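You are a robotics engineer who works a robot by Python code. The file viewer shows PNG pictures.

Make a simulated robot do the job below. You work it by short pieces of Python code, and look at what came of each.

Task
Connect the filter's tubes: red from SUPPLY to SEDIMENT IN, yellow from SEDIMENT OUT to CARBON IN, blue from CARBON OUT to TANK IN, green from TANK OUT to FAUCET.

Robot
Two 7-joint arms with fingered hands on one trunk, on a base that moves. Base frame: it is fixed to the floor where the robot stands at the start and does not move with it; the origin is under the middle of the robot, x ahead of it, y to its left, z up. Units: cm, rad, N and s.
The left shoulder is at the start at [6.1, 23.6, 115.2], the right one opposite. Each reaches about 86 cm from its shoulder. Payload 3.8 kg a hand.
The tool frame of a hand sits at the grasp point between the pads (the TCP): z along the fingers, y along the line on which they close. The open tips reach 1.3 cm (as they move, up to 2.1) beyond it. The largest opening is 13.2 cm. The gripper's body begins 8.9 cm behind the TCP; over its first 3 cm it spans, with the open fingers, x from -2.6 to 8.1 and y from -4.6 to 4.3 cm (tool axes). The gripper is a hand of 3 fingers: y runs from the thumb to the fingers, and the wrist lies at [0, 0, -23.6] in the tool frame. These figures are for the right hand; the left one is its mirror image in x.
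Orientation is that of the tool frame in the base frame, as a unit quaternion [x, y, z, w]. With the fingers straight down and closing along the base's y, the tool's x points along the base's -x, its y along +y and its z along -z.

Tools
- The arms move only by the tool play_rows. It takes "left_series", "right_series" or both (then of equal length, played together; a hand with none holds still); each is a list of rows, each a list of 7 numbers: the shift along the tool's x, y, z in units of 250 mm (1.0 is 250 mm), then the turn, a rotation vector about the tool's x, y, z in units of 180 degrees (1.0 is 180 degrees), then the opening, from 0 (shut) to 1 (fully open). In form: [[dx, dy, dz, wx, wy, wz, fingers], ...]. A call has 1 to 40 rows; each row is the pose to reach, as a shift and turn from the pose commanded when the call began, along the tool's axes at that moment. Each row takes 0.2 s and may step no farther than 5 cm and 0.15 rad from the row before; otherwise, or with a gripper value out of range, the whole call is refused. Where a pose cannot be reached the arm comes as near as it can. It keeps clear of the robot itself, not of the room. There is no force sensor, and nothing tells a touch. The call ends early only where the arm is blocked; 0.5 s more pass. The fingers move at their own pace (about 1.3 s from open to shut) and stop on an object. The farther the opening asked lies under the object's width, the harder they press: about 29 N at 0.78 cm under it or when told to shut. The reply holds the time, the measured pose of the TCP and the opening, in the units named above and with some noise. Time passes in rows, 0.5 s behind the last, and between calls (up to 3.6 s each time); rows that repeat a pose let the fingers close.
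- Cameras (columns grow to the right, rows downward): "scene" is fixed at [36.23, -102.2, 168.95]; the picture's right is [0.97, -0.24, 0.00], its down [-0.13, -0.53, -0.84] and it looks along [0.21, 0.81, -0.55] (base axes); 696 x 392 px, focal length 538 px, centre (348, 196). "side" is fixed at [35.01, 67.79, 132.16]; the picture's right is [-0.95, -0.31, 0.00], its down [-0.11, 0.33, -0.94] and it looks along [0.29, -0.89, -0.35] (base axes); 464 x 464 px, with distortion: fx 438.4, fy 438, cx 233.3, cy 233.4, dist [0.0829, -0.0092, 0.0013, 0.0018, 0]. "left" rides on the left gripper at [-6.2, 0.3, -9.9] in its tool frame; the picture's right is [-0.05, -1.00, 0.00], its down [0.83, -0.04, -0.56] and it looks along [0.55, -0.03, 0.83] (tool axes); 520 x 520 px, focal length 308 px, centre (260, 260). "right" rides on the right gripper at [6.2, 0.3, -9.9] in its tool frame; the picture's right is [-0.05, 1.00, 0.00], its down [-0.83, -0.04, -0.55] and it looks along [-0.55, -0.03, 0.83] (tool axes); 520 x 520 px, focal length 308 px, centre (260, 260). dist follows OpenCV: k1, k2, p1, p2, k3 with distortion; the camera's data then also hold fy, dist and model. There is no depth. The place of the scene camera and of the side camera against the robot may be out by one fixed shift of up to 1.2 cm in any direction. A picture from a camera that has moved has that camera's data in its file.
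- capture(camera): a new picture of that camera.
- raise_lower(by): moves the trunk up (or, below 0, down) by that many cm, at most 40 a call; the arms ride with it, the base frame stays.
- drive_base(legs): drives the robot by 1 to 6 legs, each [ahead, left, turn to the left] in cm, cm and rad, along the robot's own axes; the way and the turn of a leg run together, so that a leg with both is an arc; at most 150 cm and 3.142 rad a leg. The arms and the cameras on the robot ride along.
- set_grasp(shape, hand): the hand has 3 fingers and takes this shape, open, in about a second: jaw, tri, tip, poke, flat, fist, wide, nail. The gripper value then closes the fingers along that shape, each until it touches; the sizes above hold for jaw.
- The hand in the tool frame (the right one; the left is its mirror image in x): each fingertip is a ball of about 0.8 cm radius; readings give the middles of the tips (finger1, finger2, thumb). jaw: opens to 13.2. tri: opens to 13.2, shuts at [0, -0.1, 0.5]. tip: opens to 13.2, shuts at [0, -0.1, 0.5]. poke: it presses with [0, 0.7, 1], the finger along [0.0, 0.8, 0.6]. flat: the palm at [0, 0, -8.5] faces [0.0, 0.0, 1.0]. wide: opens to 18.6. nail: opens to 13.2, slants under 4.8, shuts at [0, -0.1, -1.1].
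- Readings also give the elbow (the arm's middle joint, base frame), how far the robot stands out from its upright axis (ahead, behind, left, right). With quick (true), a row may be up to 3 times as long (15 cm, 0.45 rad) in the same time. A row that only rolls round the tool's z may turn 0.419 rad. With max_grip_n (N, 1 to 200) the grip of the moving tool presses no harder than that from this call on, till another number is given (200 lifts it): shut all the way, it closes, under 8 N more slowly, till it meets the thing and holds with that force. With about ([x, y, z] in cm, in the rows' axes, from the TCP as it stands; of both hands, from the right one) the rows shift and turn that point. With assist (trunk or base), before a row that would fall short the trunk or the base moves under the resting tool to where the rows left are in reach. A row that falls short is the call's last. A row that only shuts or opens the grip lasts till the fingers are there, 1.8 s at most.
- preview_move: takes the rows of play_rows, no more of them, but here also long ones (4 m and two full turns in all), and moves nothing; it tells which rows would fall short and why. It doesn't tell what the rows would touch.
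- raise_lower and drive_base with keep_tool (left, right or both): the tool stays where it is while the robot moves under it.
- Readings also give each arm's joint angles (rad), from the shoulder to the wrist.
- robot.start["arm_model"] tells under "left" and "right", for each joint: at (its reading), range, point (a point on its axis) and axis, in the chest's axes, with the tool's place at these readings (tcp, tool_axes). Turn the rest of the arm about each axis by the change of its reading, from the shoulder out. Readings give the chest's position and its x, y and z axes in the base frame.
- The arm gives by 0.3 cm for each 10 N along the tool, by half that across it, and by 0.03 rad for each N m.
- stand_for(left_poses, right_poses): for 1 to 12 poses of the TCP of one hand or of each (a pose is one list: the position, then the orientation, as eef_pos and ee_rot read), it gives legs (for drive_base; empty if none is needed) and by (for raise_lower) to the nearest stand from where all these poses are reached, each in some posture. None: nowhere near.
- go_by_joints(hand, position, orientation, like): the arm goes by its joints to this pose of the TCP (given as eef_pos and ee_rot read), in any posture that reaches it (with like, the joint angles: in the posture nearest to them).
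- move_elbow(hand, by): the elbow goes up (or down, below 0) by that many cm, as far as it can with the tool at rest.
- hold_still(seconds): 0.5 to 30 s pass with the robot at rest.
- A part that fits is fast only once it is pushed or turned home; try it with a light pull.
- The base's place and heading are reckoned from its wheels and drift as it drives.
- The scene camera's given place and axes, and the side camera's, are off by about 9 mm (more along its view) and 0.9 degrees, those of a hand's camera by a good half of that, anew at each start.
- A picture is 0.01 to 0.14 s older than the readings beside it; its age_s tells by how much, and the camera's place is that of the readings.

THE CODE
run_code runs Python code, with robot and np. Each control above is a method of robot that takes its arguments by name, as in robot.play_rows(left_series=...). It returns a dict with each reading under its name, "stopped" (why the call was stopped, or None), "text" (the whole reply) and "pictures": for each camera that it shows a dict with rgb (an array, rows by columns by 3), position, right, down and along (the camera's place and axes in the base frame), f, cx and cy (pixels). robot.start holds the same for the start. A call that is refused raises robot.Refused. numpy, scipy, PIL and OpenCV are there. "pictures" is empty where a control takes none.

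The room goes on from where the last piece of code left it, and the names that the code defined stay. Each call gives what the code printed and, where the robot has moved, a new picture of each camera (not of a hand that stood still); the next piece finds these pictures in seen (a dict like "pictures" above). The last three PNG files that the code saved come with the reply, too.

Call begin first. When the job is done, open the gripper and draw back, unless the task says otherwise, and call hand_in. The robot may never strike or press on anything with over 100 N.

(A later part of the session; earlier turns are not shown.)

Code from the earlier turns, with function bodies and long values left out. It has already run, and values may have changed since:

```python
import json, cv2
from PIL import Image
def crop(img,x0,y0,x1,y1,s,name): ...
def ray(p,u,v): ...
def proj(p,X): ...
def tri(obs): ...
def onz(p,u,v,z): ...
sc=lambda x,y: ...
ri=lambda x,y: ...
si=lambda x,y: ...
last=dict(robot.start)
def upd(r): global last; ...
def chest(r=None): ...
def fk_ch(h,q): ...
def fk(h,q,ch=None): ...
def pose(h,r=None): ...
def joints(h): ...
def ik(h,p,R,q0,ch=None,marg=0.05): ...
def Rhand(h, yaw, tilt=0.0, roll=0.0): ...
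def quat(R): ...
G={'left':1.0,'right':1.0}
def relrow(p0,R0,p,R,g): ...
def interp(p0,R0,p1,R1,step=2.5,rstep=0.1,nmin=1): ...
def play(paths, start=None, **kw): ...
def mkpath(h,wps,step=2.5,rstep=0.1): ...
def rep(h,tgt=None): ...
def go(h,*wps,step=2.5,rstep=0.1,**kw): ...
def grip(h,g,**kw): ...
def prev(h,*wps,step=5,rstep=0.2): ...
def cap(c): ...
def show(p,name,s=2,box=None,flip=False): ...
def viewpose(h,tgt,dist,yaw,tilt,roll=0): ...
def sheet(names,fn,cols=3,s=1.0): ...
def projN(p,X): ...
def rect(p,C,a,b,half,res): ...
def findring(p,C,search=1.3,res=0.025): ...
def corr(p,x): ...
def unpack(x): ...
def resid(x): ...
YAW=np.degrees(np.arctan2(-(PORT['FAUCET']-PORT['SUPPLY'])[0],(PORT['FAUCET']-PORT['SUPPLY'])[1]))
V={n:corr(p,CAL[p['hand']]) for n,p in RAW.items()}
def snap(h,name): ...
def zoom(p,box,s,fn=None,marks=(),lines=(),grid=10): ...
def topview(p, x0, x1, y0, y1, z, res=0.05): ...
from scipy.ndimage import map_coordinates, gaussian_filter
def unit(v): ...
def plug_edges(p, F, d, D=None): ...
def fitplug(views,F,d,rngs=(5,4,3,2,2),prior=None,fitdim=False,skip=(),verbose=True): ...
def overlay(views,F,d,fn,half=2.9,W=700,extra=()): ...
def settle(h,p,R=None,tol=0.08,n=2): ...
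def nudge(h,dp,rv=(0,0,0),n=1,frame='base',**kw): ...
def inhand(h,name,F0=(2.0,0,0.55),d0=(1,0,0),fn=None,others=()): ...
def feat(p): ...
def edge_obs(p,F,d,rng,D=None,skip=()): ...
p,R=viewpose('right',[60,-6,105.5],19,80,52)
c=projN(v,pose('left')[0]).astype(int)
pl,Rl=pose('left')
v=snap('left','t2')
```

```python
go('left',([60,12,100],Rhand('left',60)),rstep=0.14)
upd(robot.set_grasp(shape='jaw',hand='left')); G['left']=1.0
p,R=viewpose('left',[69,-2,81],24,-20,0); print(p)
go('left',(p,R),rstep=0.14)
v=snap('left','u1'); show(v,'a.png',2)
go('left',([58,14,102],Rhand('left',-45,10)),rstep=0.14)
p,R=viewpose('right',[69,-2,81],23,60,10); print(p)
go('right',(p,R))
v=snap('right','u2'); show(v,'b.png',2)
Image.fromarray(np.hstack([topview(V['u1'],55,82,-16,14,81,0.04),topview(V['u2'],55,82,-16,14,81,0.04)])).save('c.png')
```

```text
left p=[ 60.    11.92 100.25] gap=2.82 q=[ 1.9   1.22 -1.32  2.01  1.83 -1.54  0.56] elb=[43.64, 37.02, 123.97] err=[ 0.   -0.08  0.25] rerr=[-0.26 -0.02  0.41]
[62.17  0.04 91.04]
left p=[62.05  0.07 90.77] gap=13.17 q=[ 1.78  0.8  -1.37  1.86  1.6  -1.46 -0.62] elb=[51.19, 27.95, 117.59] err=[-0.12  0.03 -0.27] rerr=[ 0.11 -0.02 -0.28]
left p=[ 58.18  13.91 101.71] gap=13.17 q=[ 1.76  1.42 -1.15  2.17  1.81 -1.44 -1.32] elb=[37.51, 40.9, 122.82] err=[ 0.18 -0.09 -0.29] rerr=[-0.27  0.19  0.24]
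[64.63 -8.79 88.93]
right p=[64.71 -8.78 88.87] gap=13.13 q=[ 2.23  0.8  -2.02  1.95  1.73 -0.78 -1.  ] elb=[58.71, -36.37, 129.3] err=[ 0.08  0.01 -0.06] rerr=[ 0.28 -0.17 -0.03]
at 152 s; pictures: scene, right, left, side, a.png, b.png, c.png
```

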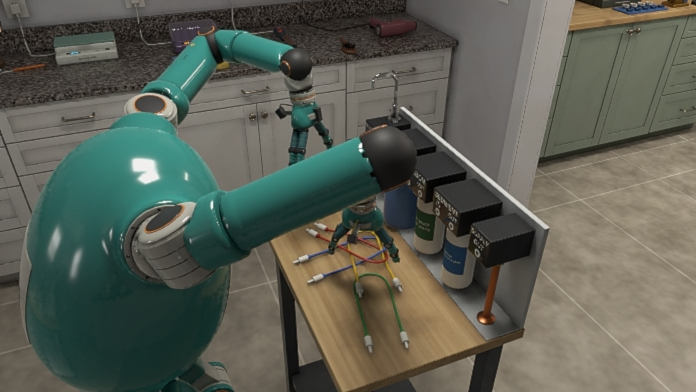

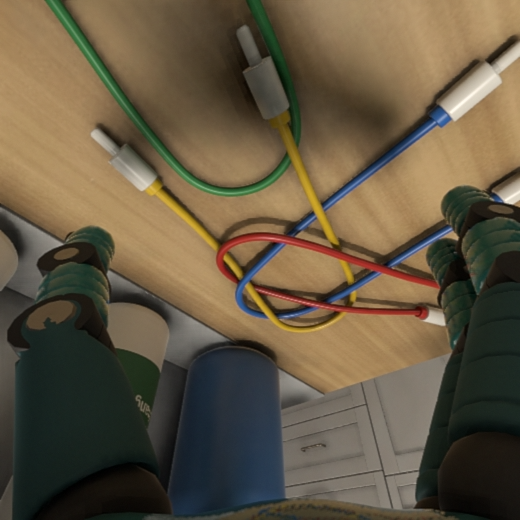

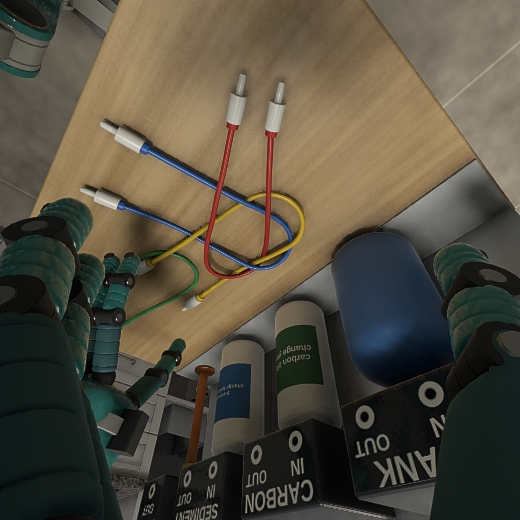

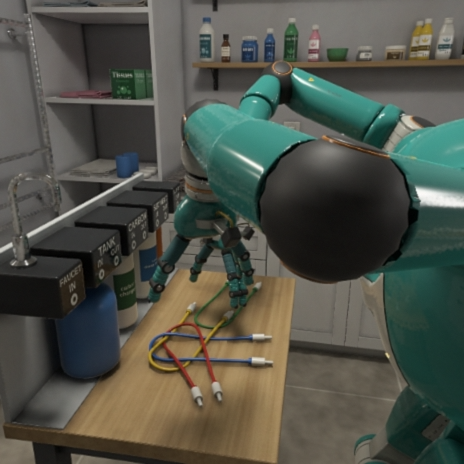

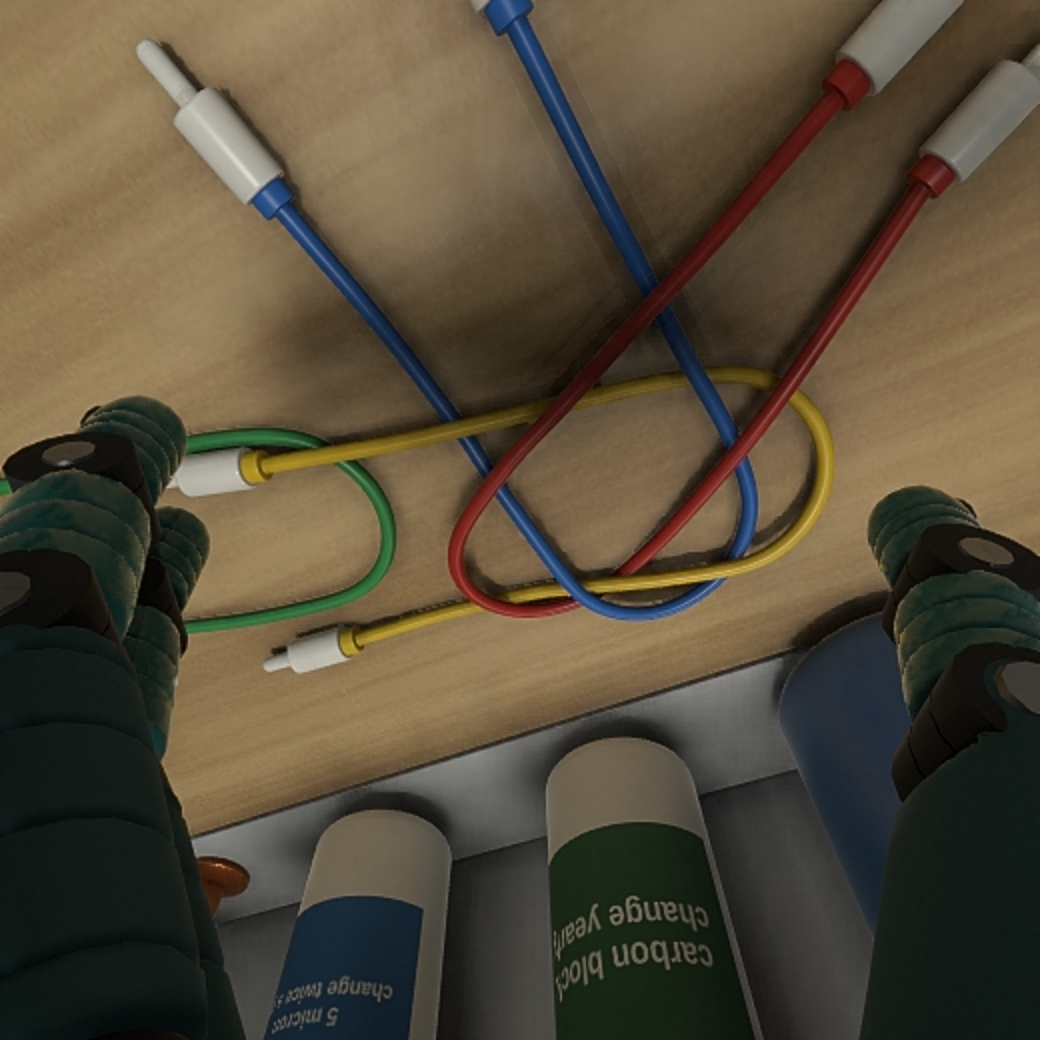

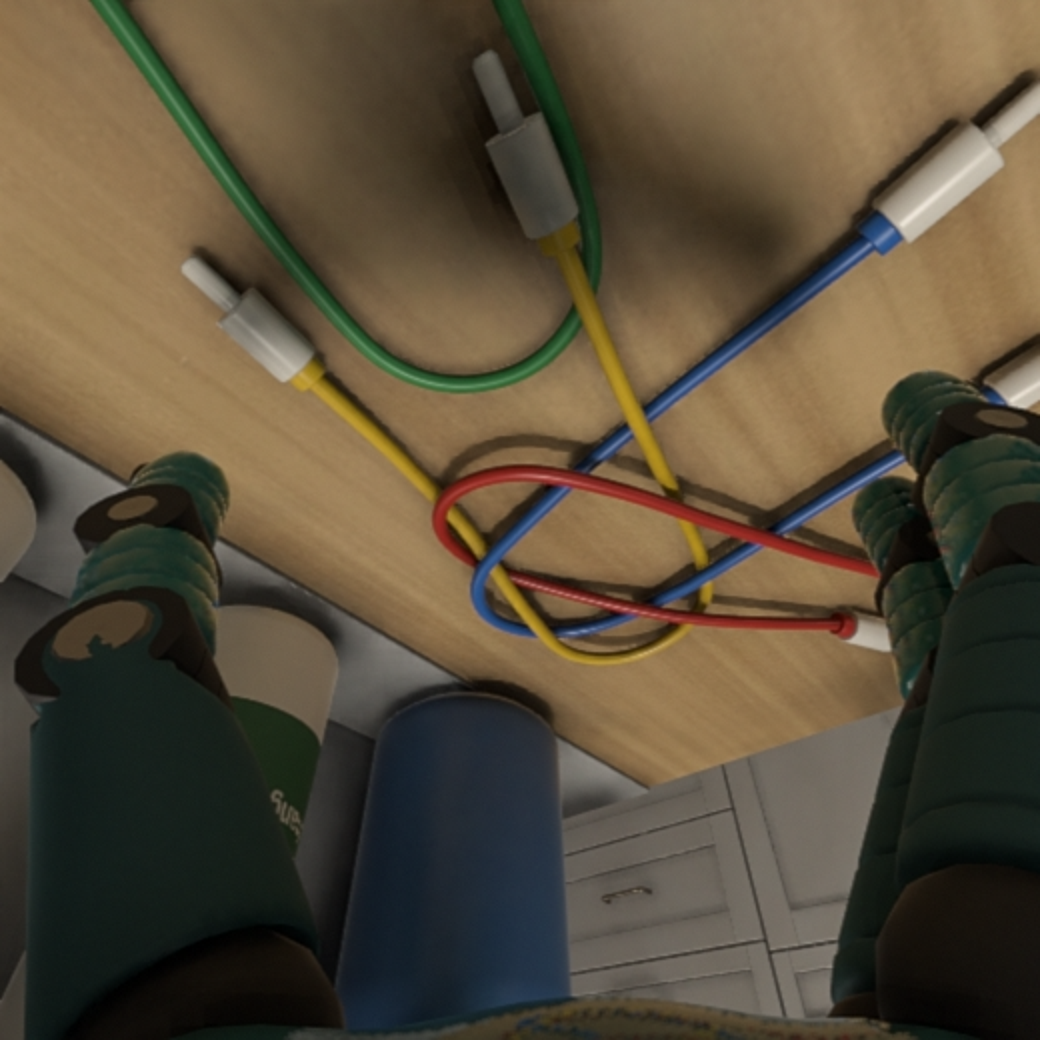

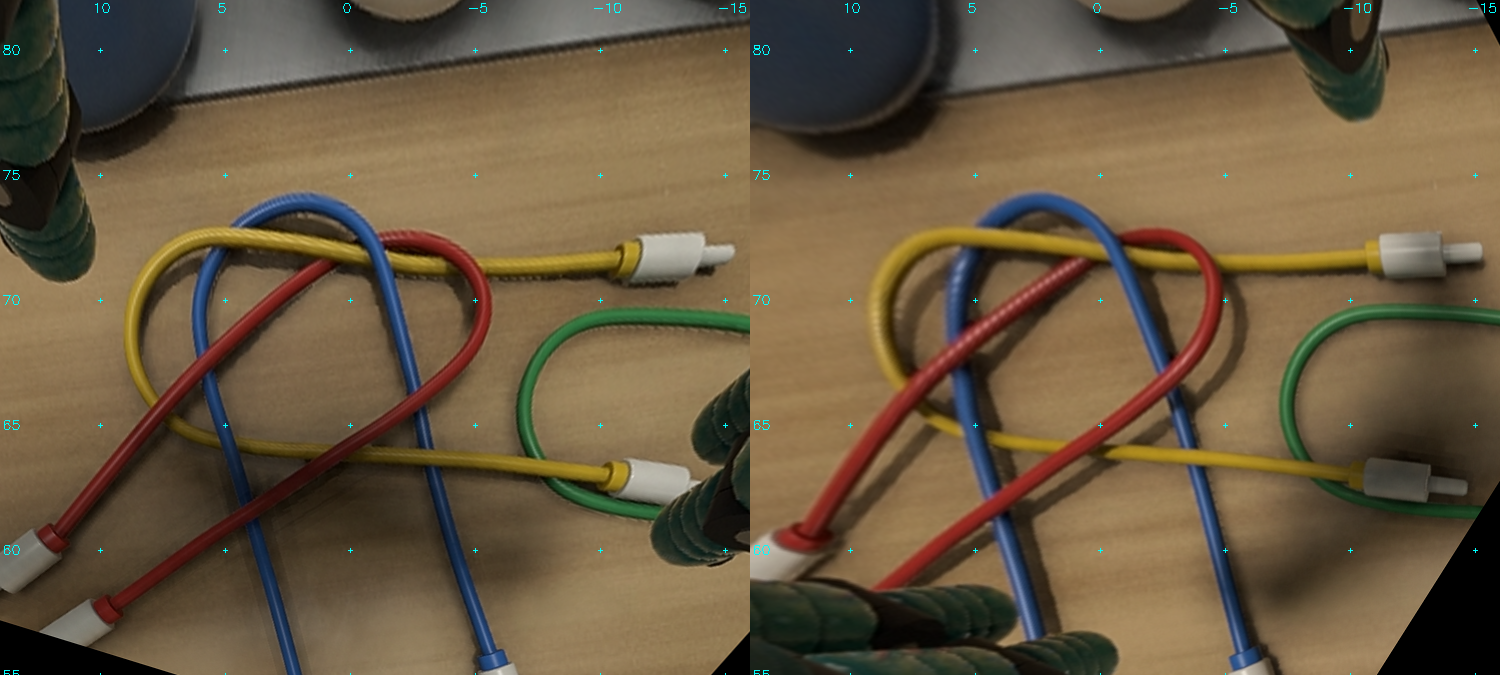

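```python
from scipy.ndimage import distance_transform_edt
def cmask(p,col):
    a=np.asarray(p['rgb']).astype(np.float32); r,g,b=a[...,0],a[...,1],a[...,2]
    if col=='red': m=(r>1.9*g)&(r>1.9*b)&(r>35)&(g<b*1.6+8)
    if col=='blue': m=(b>1.6*r)&(b>1.25*g)&(b>45)
    if col=='yellow': m=(g>2.3*b)&(r>g)&(r<1.5*g)&(g>40)
    if col=='green': m=(g>1.45*r)&(g>1.45*b)&(g>35)
    m=cv2.morphologyEx(m.astype(np.uint8),cv2.MORPH_CLOSE,np.ones((3,3),np.uint8))>0
    return m
def sdf(p,col):
    m=cmask(p,col); return gaussian_filter(distance_transform_edt(m)-distance_transform_edt(~m),0.8)
def carve(views,col,box,res=0.15,thr=0.12):
    ax=[np.arange(box[2*i],box[2*i+1],res) for i in range(3)]
    X=np.stack(np.meshgrid(*ax,indexing='ij'),-1).reshape(-1,3); sc=np.full(len(X),9.)
    for p in views:
        uv=projN(p,X); z=(X-p['position'])@p['along']
        s=map_coordinates(sdf(p,col),[uv[:,1]-0.5,uv[:,0]-0.5],order=1,cval=-50)*z/p['f']
        sc=np.minimum(sc,s); k=sc>thr; X=X[k]; sc=sc[k]
    out=[]; idx=np.argsort(-sc); used=np.zeros(len(X),bool)
    for i in idx:
        if used[i]: continue
        dd=np.linalg.norm(X-X[i],axis=1); out.append(np.average(X[dd<0.6],0,sc[dd<0.6]-thr+1e-3)); used|=dd<1.2
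    return np.array(out)
snap('left','u3')
for col in ['red','blue','yellow']:
    C=carve([V['u1'],V['u2'],V['u3']],col,[60,76,-9,8,79.5,85])
    print(col); print(C[np.argsort(np.arctan2(C[:,1]-2,C[:,0]-66))])
```

```text
red
[[62.69  1.81 81.91]
 [63.41  0.61 82.01]
 [64.13 -0.54 82.07]
 [64.76 -1.5  82.08]
 [65.9  -2.99 82.12]
 [66.89 -4.05 82.11]
 [67.88 -4.72 82.09]
 [69.05 -5.05 81.9 ]
 [70.4  -4.91 81.57]
 [71.22 -4.51 81.28]
 [69.45 -2.1  84.3 ]
 [72.62 -2.69 80.7 ]
 [72.26 -2.03 81.33]
 [71.27  1.72 80.69]
 [70.16  2.99 80.8 ]
 [69.37  3.74 81.05]
 [68.48  4.58 81.24]
 [67.49  5.43 81.43]
 [66.62  6.31 81.49]
 [65.63  7.17 81.55]
 [64.76  7.93 81.59]
 [60.28  5.69 81.46]
 [61.    4.53 81.62]
 [61.82  3.16 81.74]]
blue
[[60.22 -4.29 80.53]
 [61.13 -4.04 80.47]
 [63.   -3.6  80.4 ]
 [67.98 -2.22 80.93]
 [68.91 -1.96 81.05]
 [70.44 -1.49 81.29]
 [71.53 -1.04 81.39]
 [73.61  1.32 81.19]
 [72.83  1.91 82.19]
 [74.01  2.31 80.76]
 [73.34  2.91 81.42]
 [69.99  6.12 80.71]
 [65.55  5.36 80.97]
 [63.9   4.79 81.04]
 [60.3   3.73 80.95]]
yellow
[[63.66 -1.29 81.74]
 [63.91 -1.58 80.84]
 [64.11 -1.95 79.96]
 [63.85 -2.61 80.69]
 [64.07 -3.2  79.84]
 [63.74 -4.09 80.81]
 [63.59 -5.56 80.86]
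 [63.87 -4.89 80.07]
 [63.21 -7.43 81.58]
 [63.46 -6.74 80.89]
 [63.32 -7.96 80.86]
 [63.1  -8.8  81.22]
 [63.68 -6.67 79.96]
 [63.29 -8.8  80.47]
 [70.41 -8.85 82.52]
 [70.48 -7.78 82.32]
 [70.97 -8.44 81.67]
 [71.71 -8.23 80.55]
 [71.29 -7.09 81.11]
 [72.32 -8.66 79.7 ]
 [70.98 -6.   81.54]
 [72.09 -7.46 79.91]
 [71.04 -2.79 81.58]
 [72.4  -4.01 79.57]
 [71.56 -2.8  80.86]
 [72.79 -0.37 79.64]
 [71.78  0.18 81.27]
 [71.28  1.2  82.27]
 [71.87  1.13 81.4 ]
 [72.5   1.31 80.45]
 [71.62  2.09 81.95]
 [72.27  2.11 81.04]
 [72.99  2.32 79.96]
 [72.84  3.14 80.45]
 [72.02  3.14 81.48]
 [69.25  2.63 84.73]
 [73.34  3.56 79.72]
 [69.86  2.99 84.17]
 [73.26  4.87 79.94]
 [72.58  5.26 80.83]
 [70.41  4.4  83.34]
 [71.83  5.18 81.79]
 [71.02  4.95 82.7 ]
 [71.75  6.25 81.62]
 [71.02  7.69 81.3 ]
 [64.95  5.85 79.65]
 [64.8   6.3  80.85]
 [64.34  3.06 80.29]
 [64.13  2.39 80.83]]
at 152 s; pictures: none, as the robot has not moved
```

```python
grip('right',1.9/13.2)
Rg=Rhand('right',-20)
go('right',([68.2,-4.8,88],Rg),rstep=0.14)
go('right',([68.2,-4.8,83.8],Rg),step=1.5)
settle('right',[68.2,-4.8,82.3],Rg)
v=snap('right','g'); zoom(v,(130,130,390,390),3,'a.png')
grip('right',0,max_grip_n=15)
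v=snap('right','g'); zoom(v,(130,130,390,390),3,'b.png');
```

```text
right gap 1.84 [[1.21, 1.5, 0.47], [-1.14, 1.53, 0.51], [0.03, -1.85, 0.4]]
right p=[68.01 -4.71 88.01] gap=1.92 q=[ 2.24  0.54 -2.06  1.54  2.12 -0.95  0.08] elb=[59.23, -28.35, 127.72] err=[-0.19  0.09  0.01] rerr=[-0.17  0.38 -0.04]
right p=[68.21 -4.98 83.71] gap=1.92 q=[ 2.18  0.5  -2.11  1.53  2.07 -0.87  0.1 ] elb=[59.92, -27.4, 125.58] err=[ 0.01 -0.18 -0.09] rerr=[ 0.32 -0.17  0.08]
right p=[68.21 -4.85 82.23] gap=1.92 q=[ 2.15  0.48 -2.12  1.51  2.05 -0.85  0.12] elb=[59.84, -26.78, 124.22] err=[ 0.01 -0.05 -0.07] rerr=[ 0.07 -0.25 -0.28]
right gap 0.02 [[1.19, 0.66, 0.7], [-1.15, 0.85, 0.81], [0.1, -1.52, 0.62]]
at 163 s; pictures: scene, right, side, a.png, b.png
```

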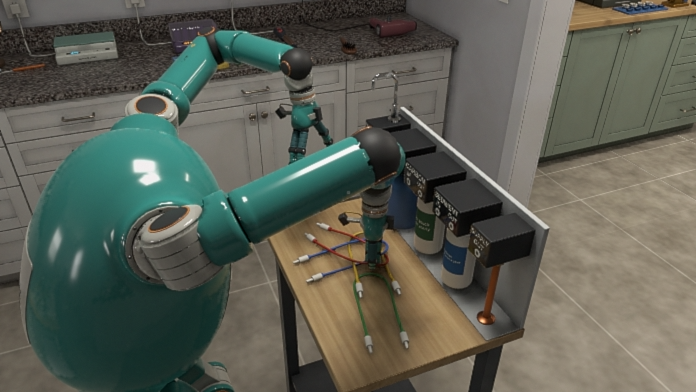

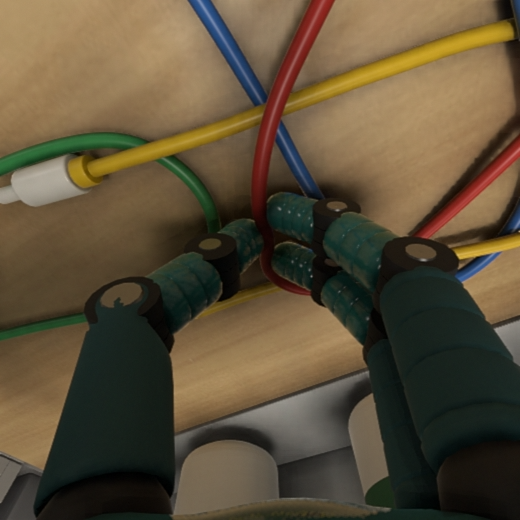

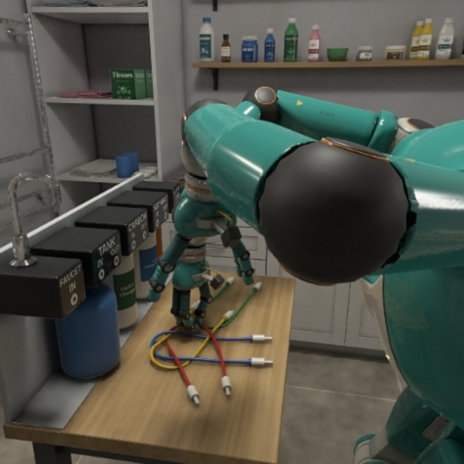

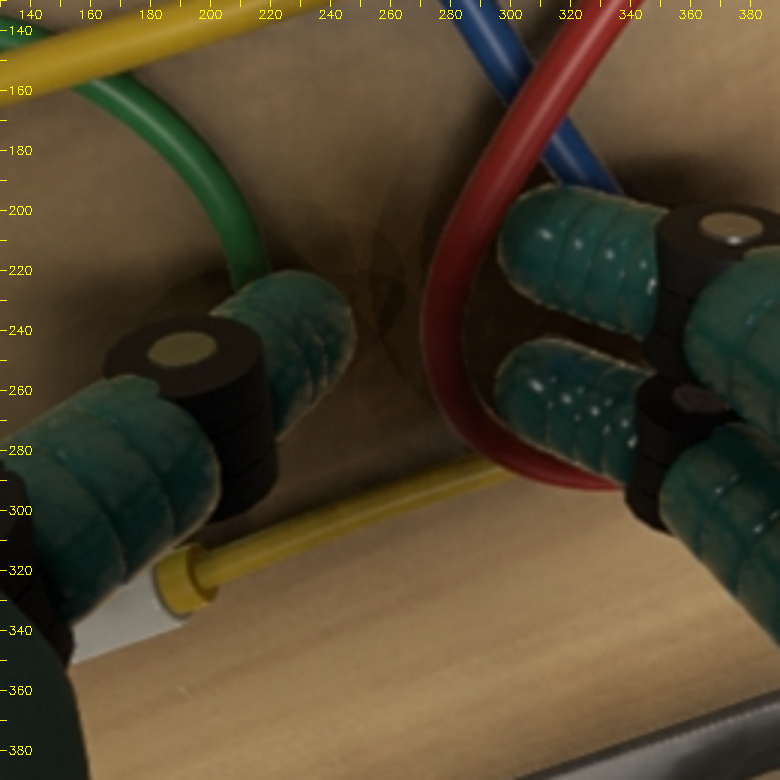

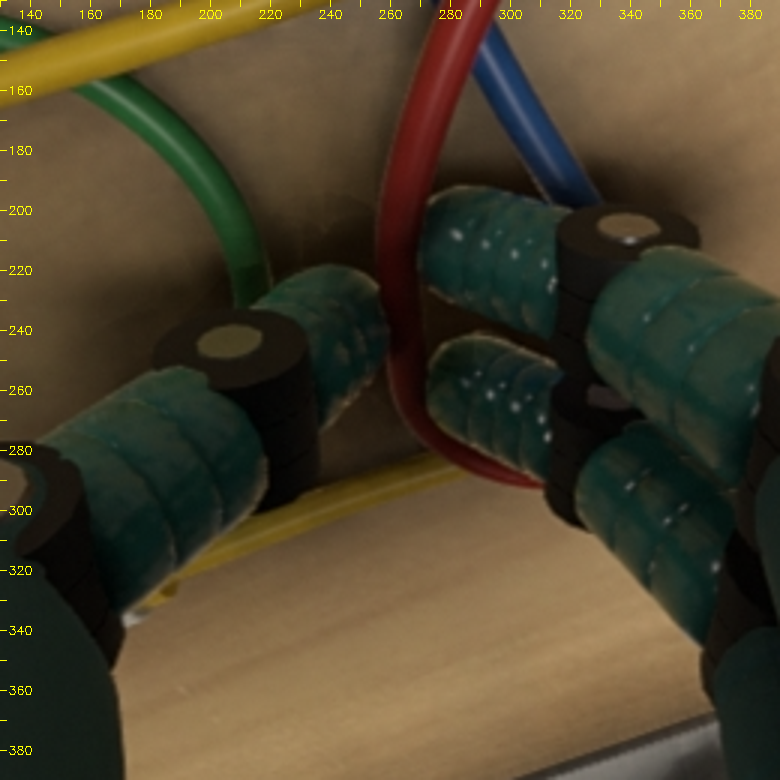

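```python
go('right',([70,-10,83.6],Rhand('right',-35)),step=0.7,rstep=0.05)
snap('left','o'); zoom(V['o'],(60,40,400,380),3,'a.png')
go('right',([71.5,-17,84.2],Rhand('right',-50)),step=0.7,rstep=0.05)
snap('left','o'); zoom(V['o'],(60,40,400,380),3,'b.png');
```

```text
right p=[ 69.86 -10.1   83.7 ] gap=0.02 q=[ 2.19  0.6  -2.18  1.58  2.09 -0.83  0.27] elb=[60.23, -30.64, 126.65] err=[-0.14 -0.1   0.1 ] rerr=[-0.15  0.29 -0.02]
right p=[ 71.4  -16.88  84.07] gap=0.02 q=[ 2.15  0.8  -2.17  1.66  1.99 -0.85  0.45] elb=[59.87, -37.15, 126.27] err=[-0.1   0.12 -0.13] rerr=[0.3  0.11 0.2 ]
at 168 s; pictures: scene, right, side, a.png, b.png
```

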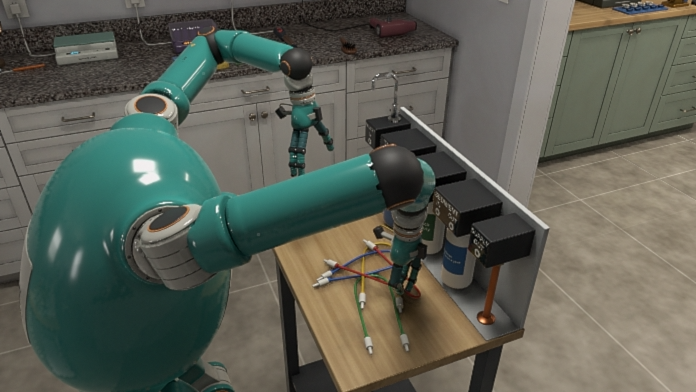

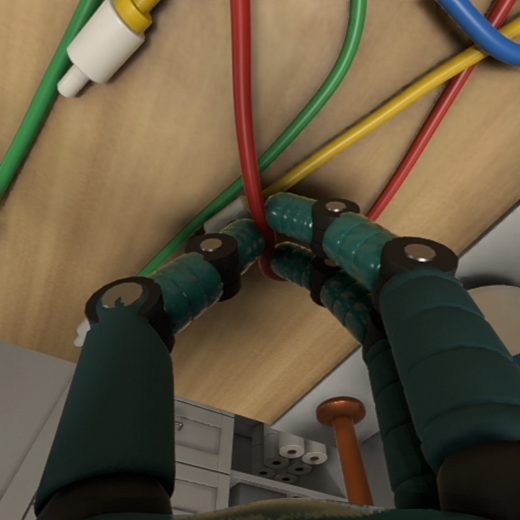

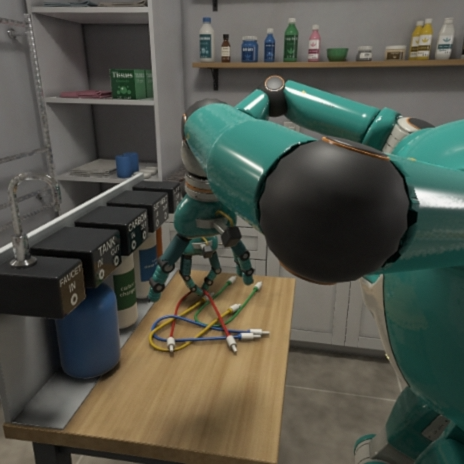

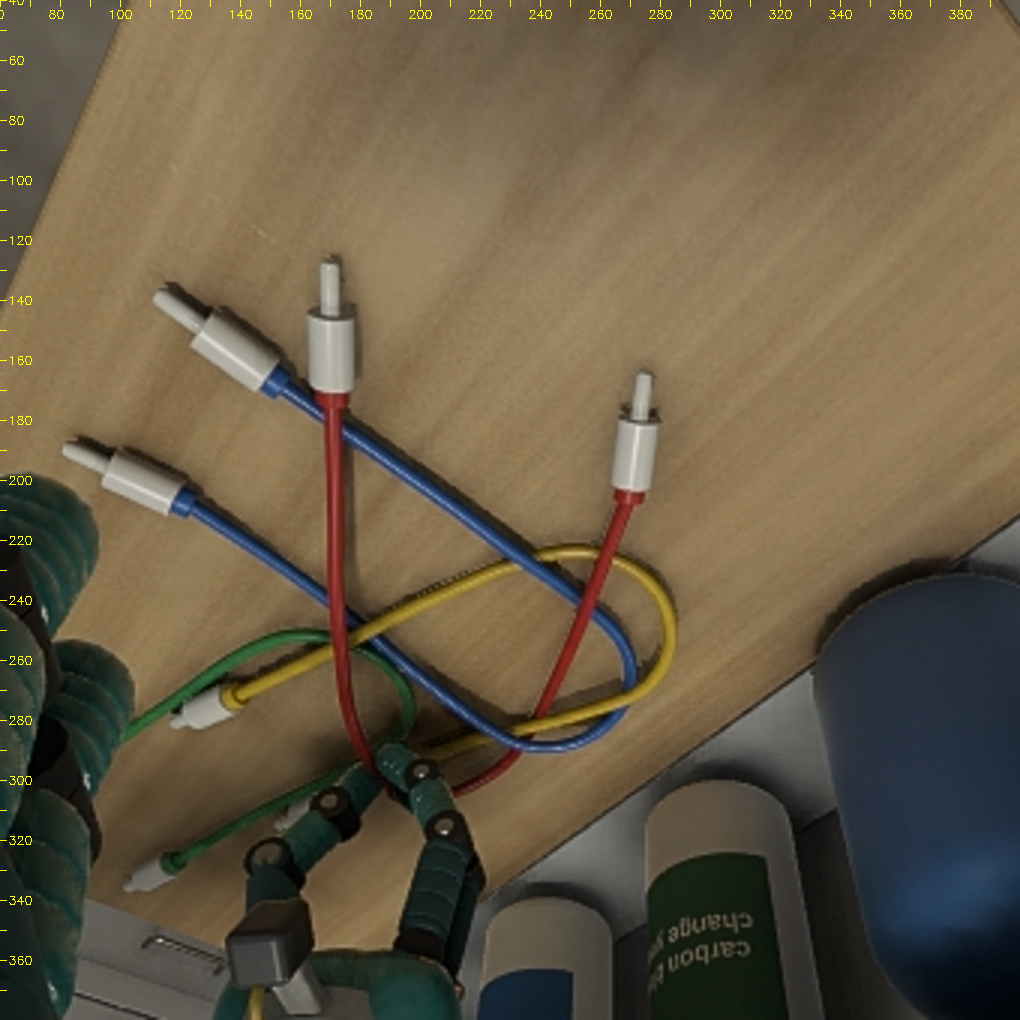

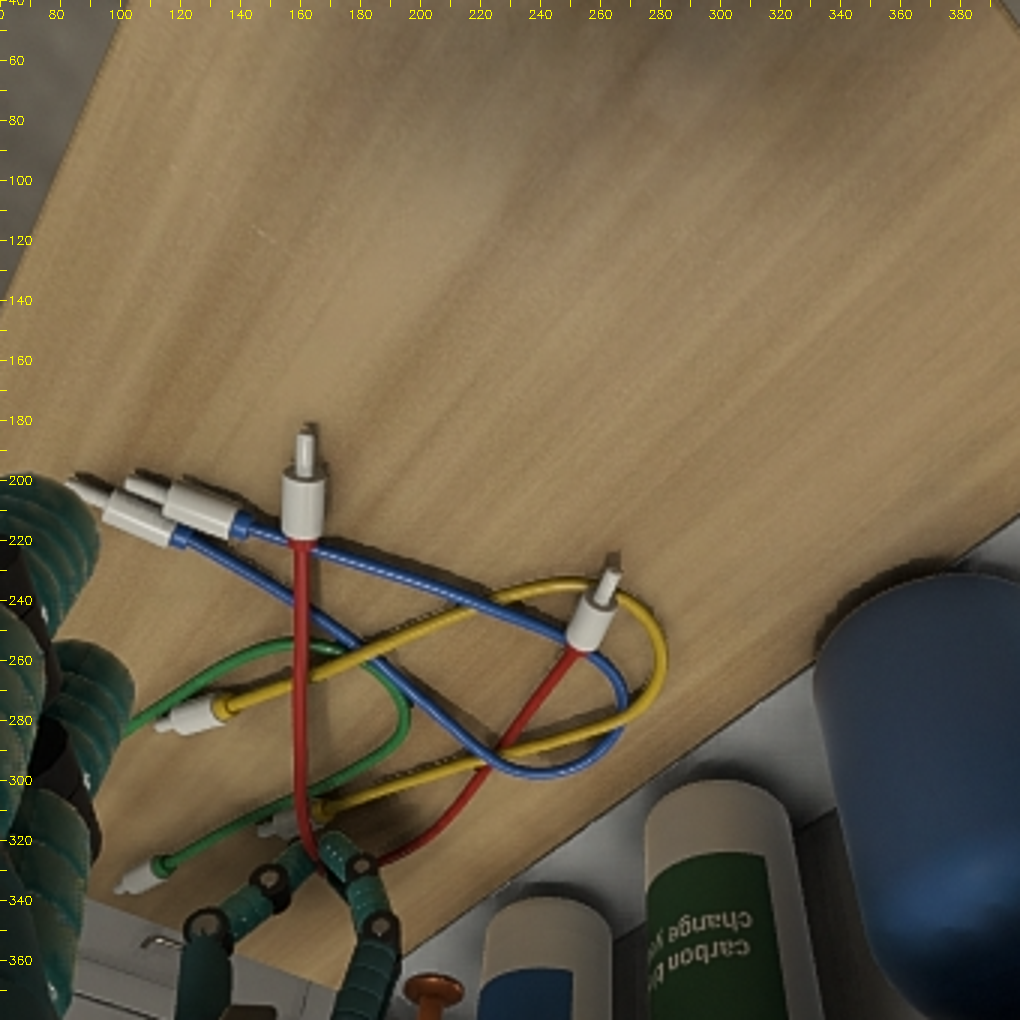

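```python
go('right',([71,-17,88],Rhand('right',-65,-15)),step=0.7,rstep=0.05)
go('right',([71,-22,88.5],Rhand('right',-75,-15)),step=0.7,rstep=0.05)
snap('left','o'); zoom(V['o'],(60,100,360,400),3,'a.png')
go('right',([71,-27,89],Rhand('right',-80,-15)),step=0.7,rstep=0.05)
snap('left','o'); zoom(V['o'],(60,100,360,400),3,'b.png');
```

```text
right p=[ 71.12 -16.89  87.94] gap=0.02 q=[ 2.1   0.99 -2.06  1.67  2.2  -0.87  0.45] elb=[58.33, -43.46, 125.98] err=[ 0.12  0.11 -0.06] rerr=[-0.16 -0.16 -0.31]
right p=[ 70.99 -22.08  88.47] gap=0.02 q=[ 2.13  1.13 -2.13  1.76  2.18 -0.82  0.55] elb=[56.3, -47.44, 127.21] err=[-0.01 -0.08 -0.03] rerr=[ 0.19 -0.11  0.32]
right p=[ 71.1  -27.    89.08] gap=0.02 q=[ 2.17  1.26 -2.18  1.8   2.17 -0.83  0.55] elb=[53.84, -51.11, 127.4] err=[0.1  0.   0.08] rerr=[ 0.06  0.3  -0.39]
at 176 s; pictures: scene, right, side, a.png, b.png
```

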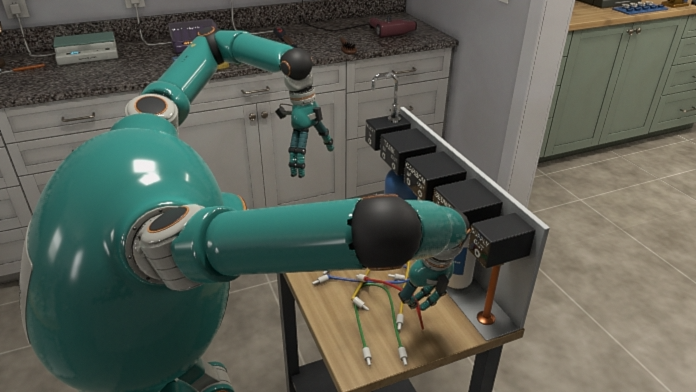

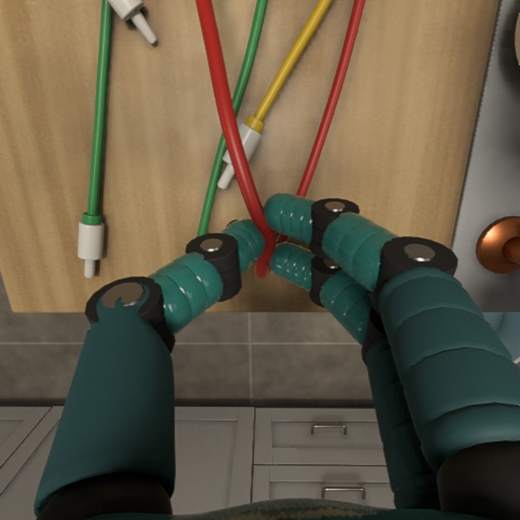

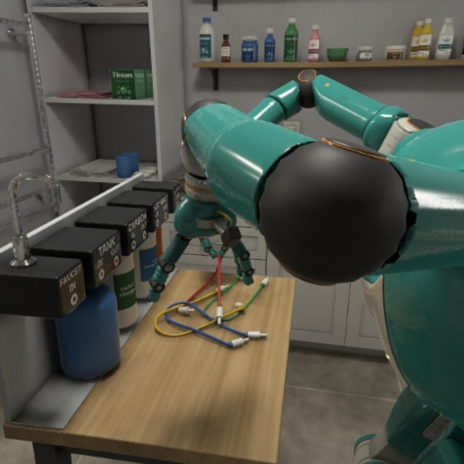

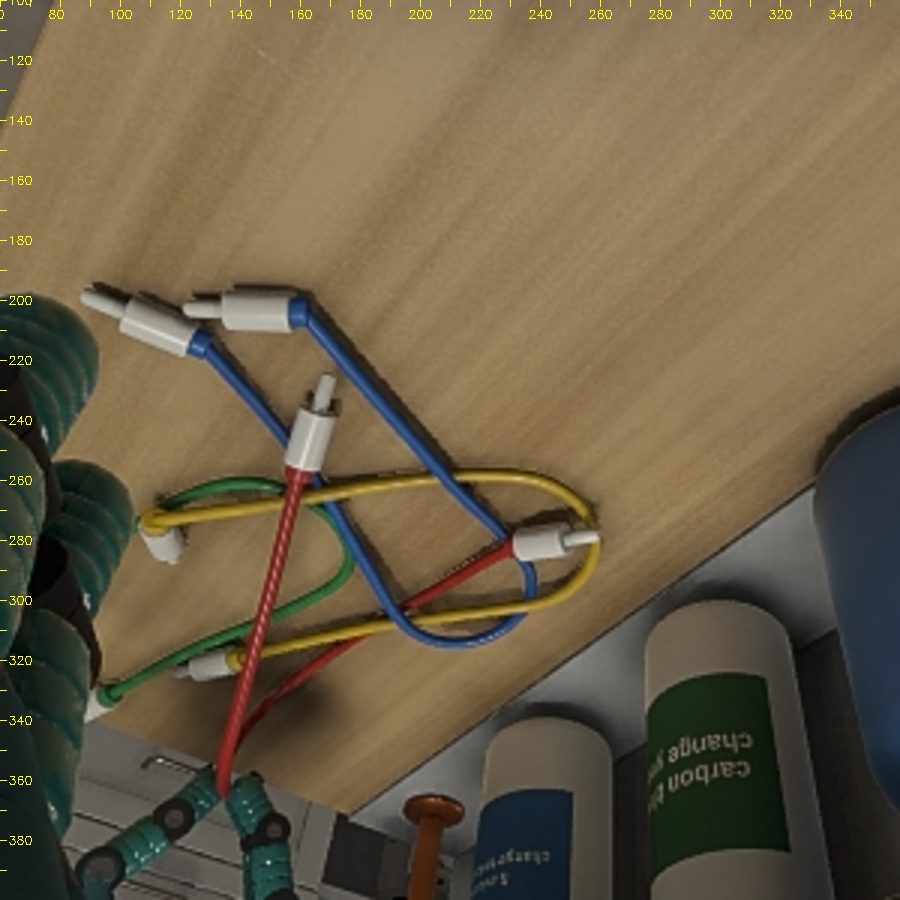

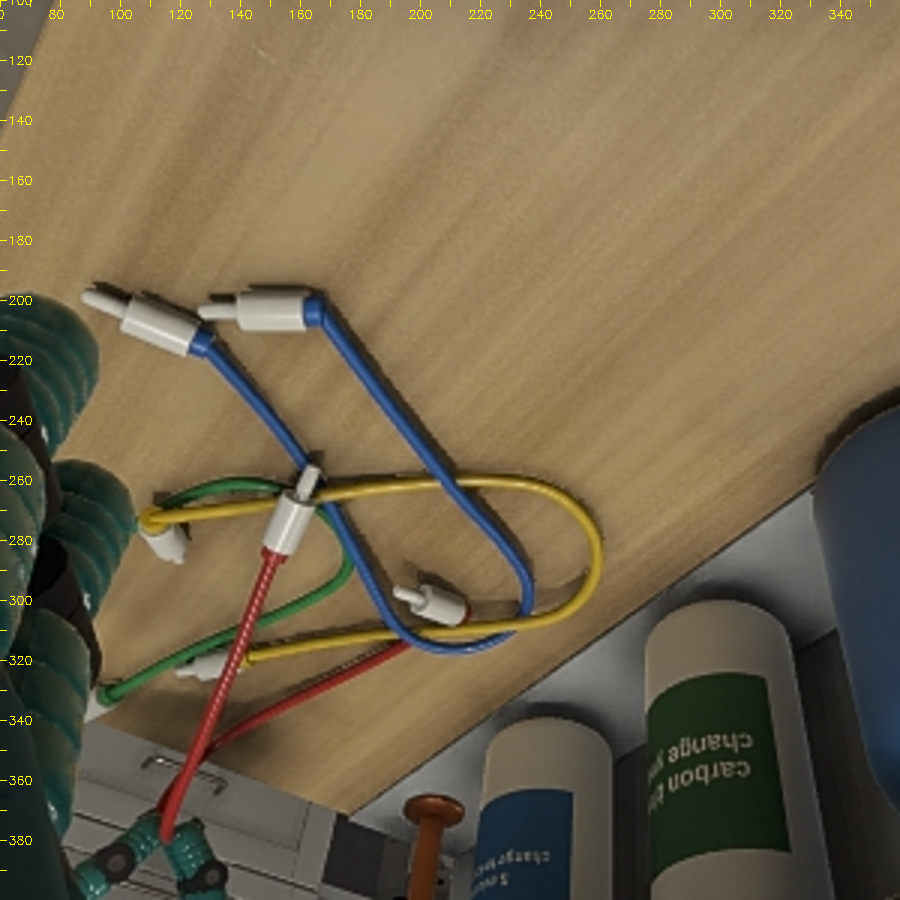

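```python
go('right',([71,-29,93],Rhand('right',-80,-15)),step=0.6,rstep=0.05)
snap('left','o'); zoom(V['o'],(60,130,360,430),3,'a.png')
go('right',([71,-31,98],Rhand('right',-80,-15)),step=0.6,rstep=0.05)
snap('left','o'); zoom(V['o'],(60,130,360,430),3,'b.png');
```

```text
right p=[ 70.88 -28.96  93.12] gap=0.02 q=[ 2.23  1.36 -2.16  1.82  2.18 -0.94  0.52] elb=[52.02, -52.82, 128.82] err=[-0.12  0.04  0.12] rerr=[-0.14 -0.21  0.2 ]
right p=[ 71.19 -31.    97.9 ] gap=0.02 q=[ 2.29  1.42 -2.12  1.79  2.21 -1.08  0.48] elb=[49.52, -54.43, 130.17] err=[ 0.19  0.   -0.1 ] rerr=[-0.06 -0.12  0.21]
at 183 s; pictures: scene, right, side, a.png, b.png
```

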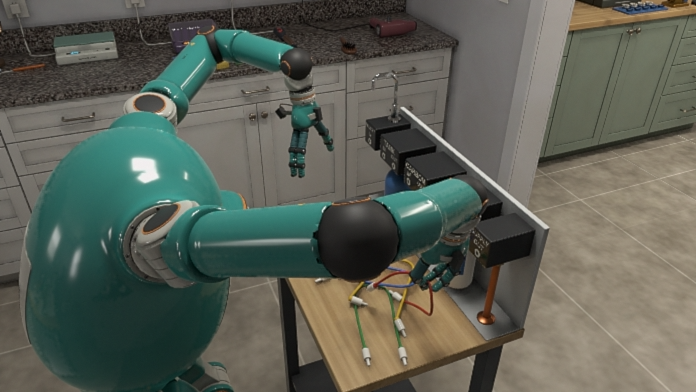

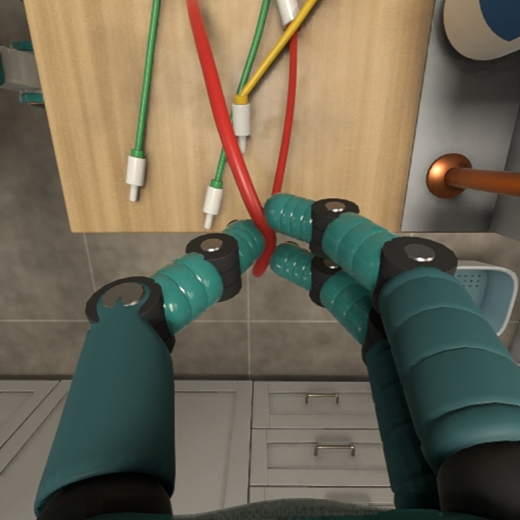

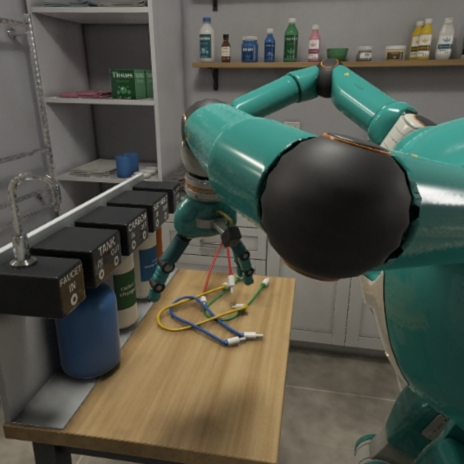

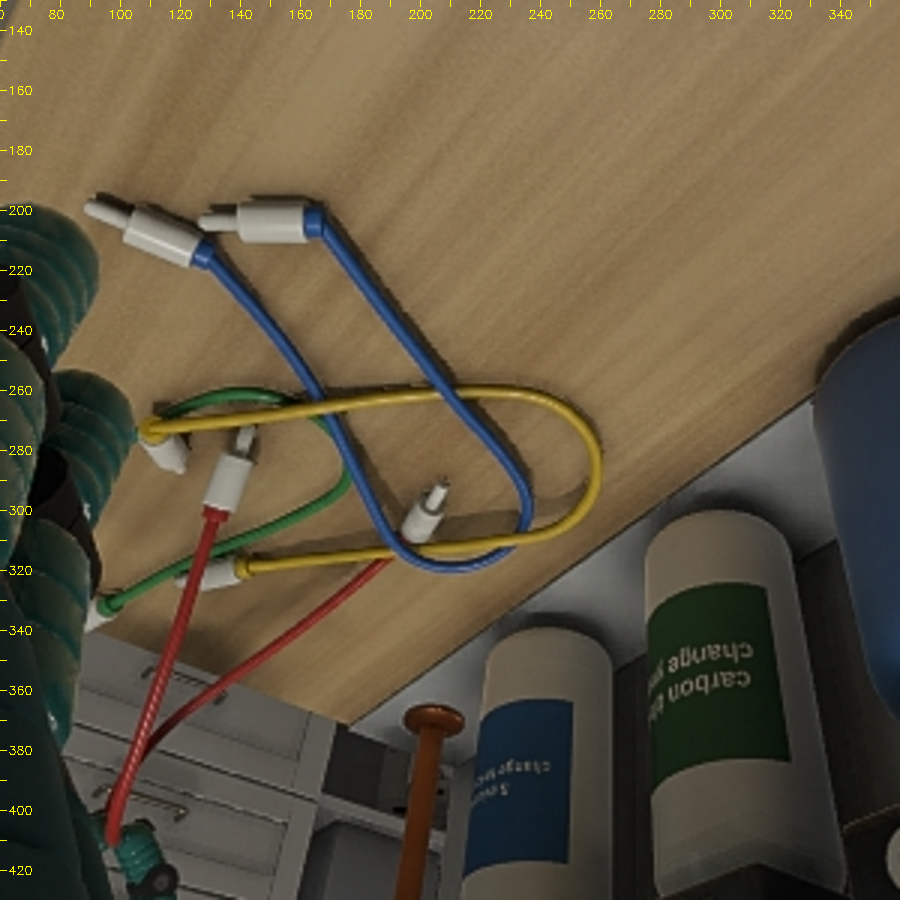

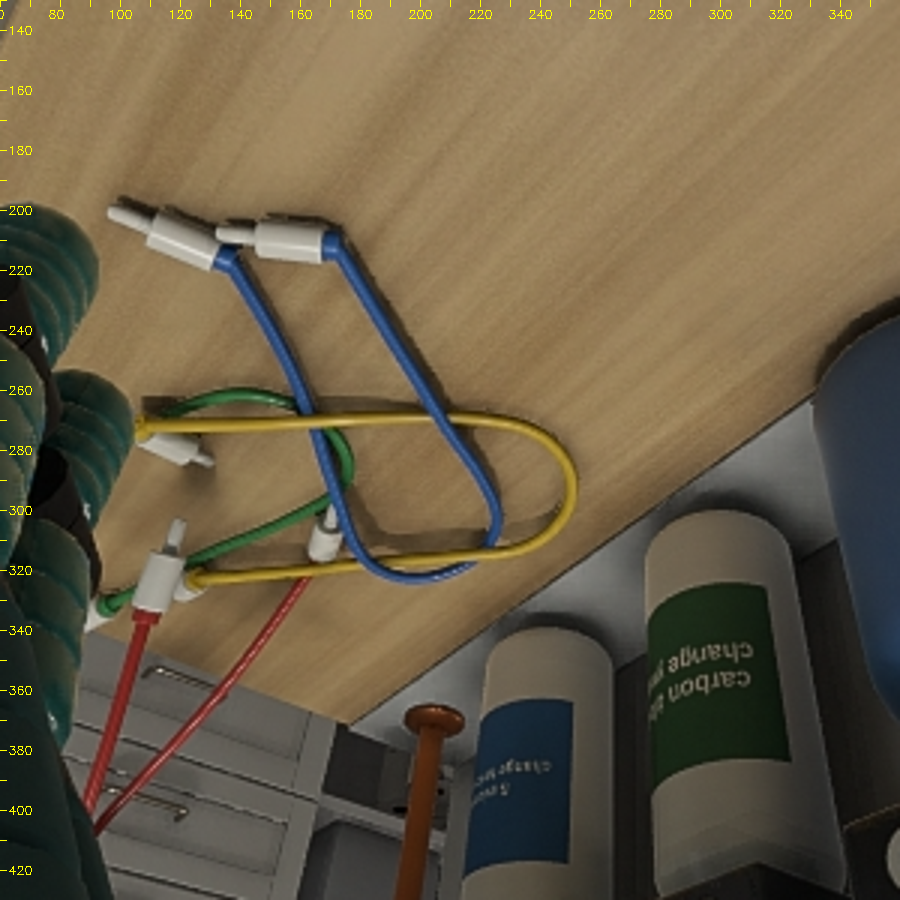

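```python
go('left',([58,10,102],Rhand('left',-60,15)))
go('right',([73,-32,101],Rhand('right',-75,-10)),step=0.5,rstep=0.05)
snap('left','o'); zoom(V['o'],(100,100,400,400),3,'a.png')
go('right',([73,-32,105],Rhand('right',-75,-10)),step=0.5,rstep=0.05)
snap('left','o'); zoom(V['o'],(100,100,400,400),3,'b.png');
```

```text
left p=[ 58.02   9.94 102.2 ] gap=13.17 q=[ 1.72  1.36 -1.1   2.19  1.83 -1.36 -1.53] elb=[38.73, 40.56, 122.59] err=[ 0.02 -0.06  0.2 ] rerr=[ 0.05 -0.04 -0.26]
right p=[ 72.91 -31.84 100.97] gap=0.02 q=[ 2.33  1.36 -2.11  1.68  2.21 -1.22  0.4 ] elb=[50.73, -52.68, 131.53] err=[-0.09  0.16 -0.03] rerr=[-0.06  0.32 -0.05]
right p=[ 73.12 -32.14 105.07] gap=0.02 q=[ 2.38  1.38 -2.07  1.64  2.22 -1.32  0.4 ] elb=[49.81, -52.77, 132.53] err=[ 0.12 -0.14  0.07] rerr=[-0.07 -0.24 -0.25]
at 189 s; pictures: scene, right, left, side, a.png, b.png
```

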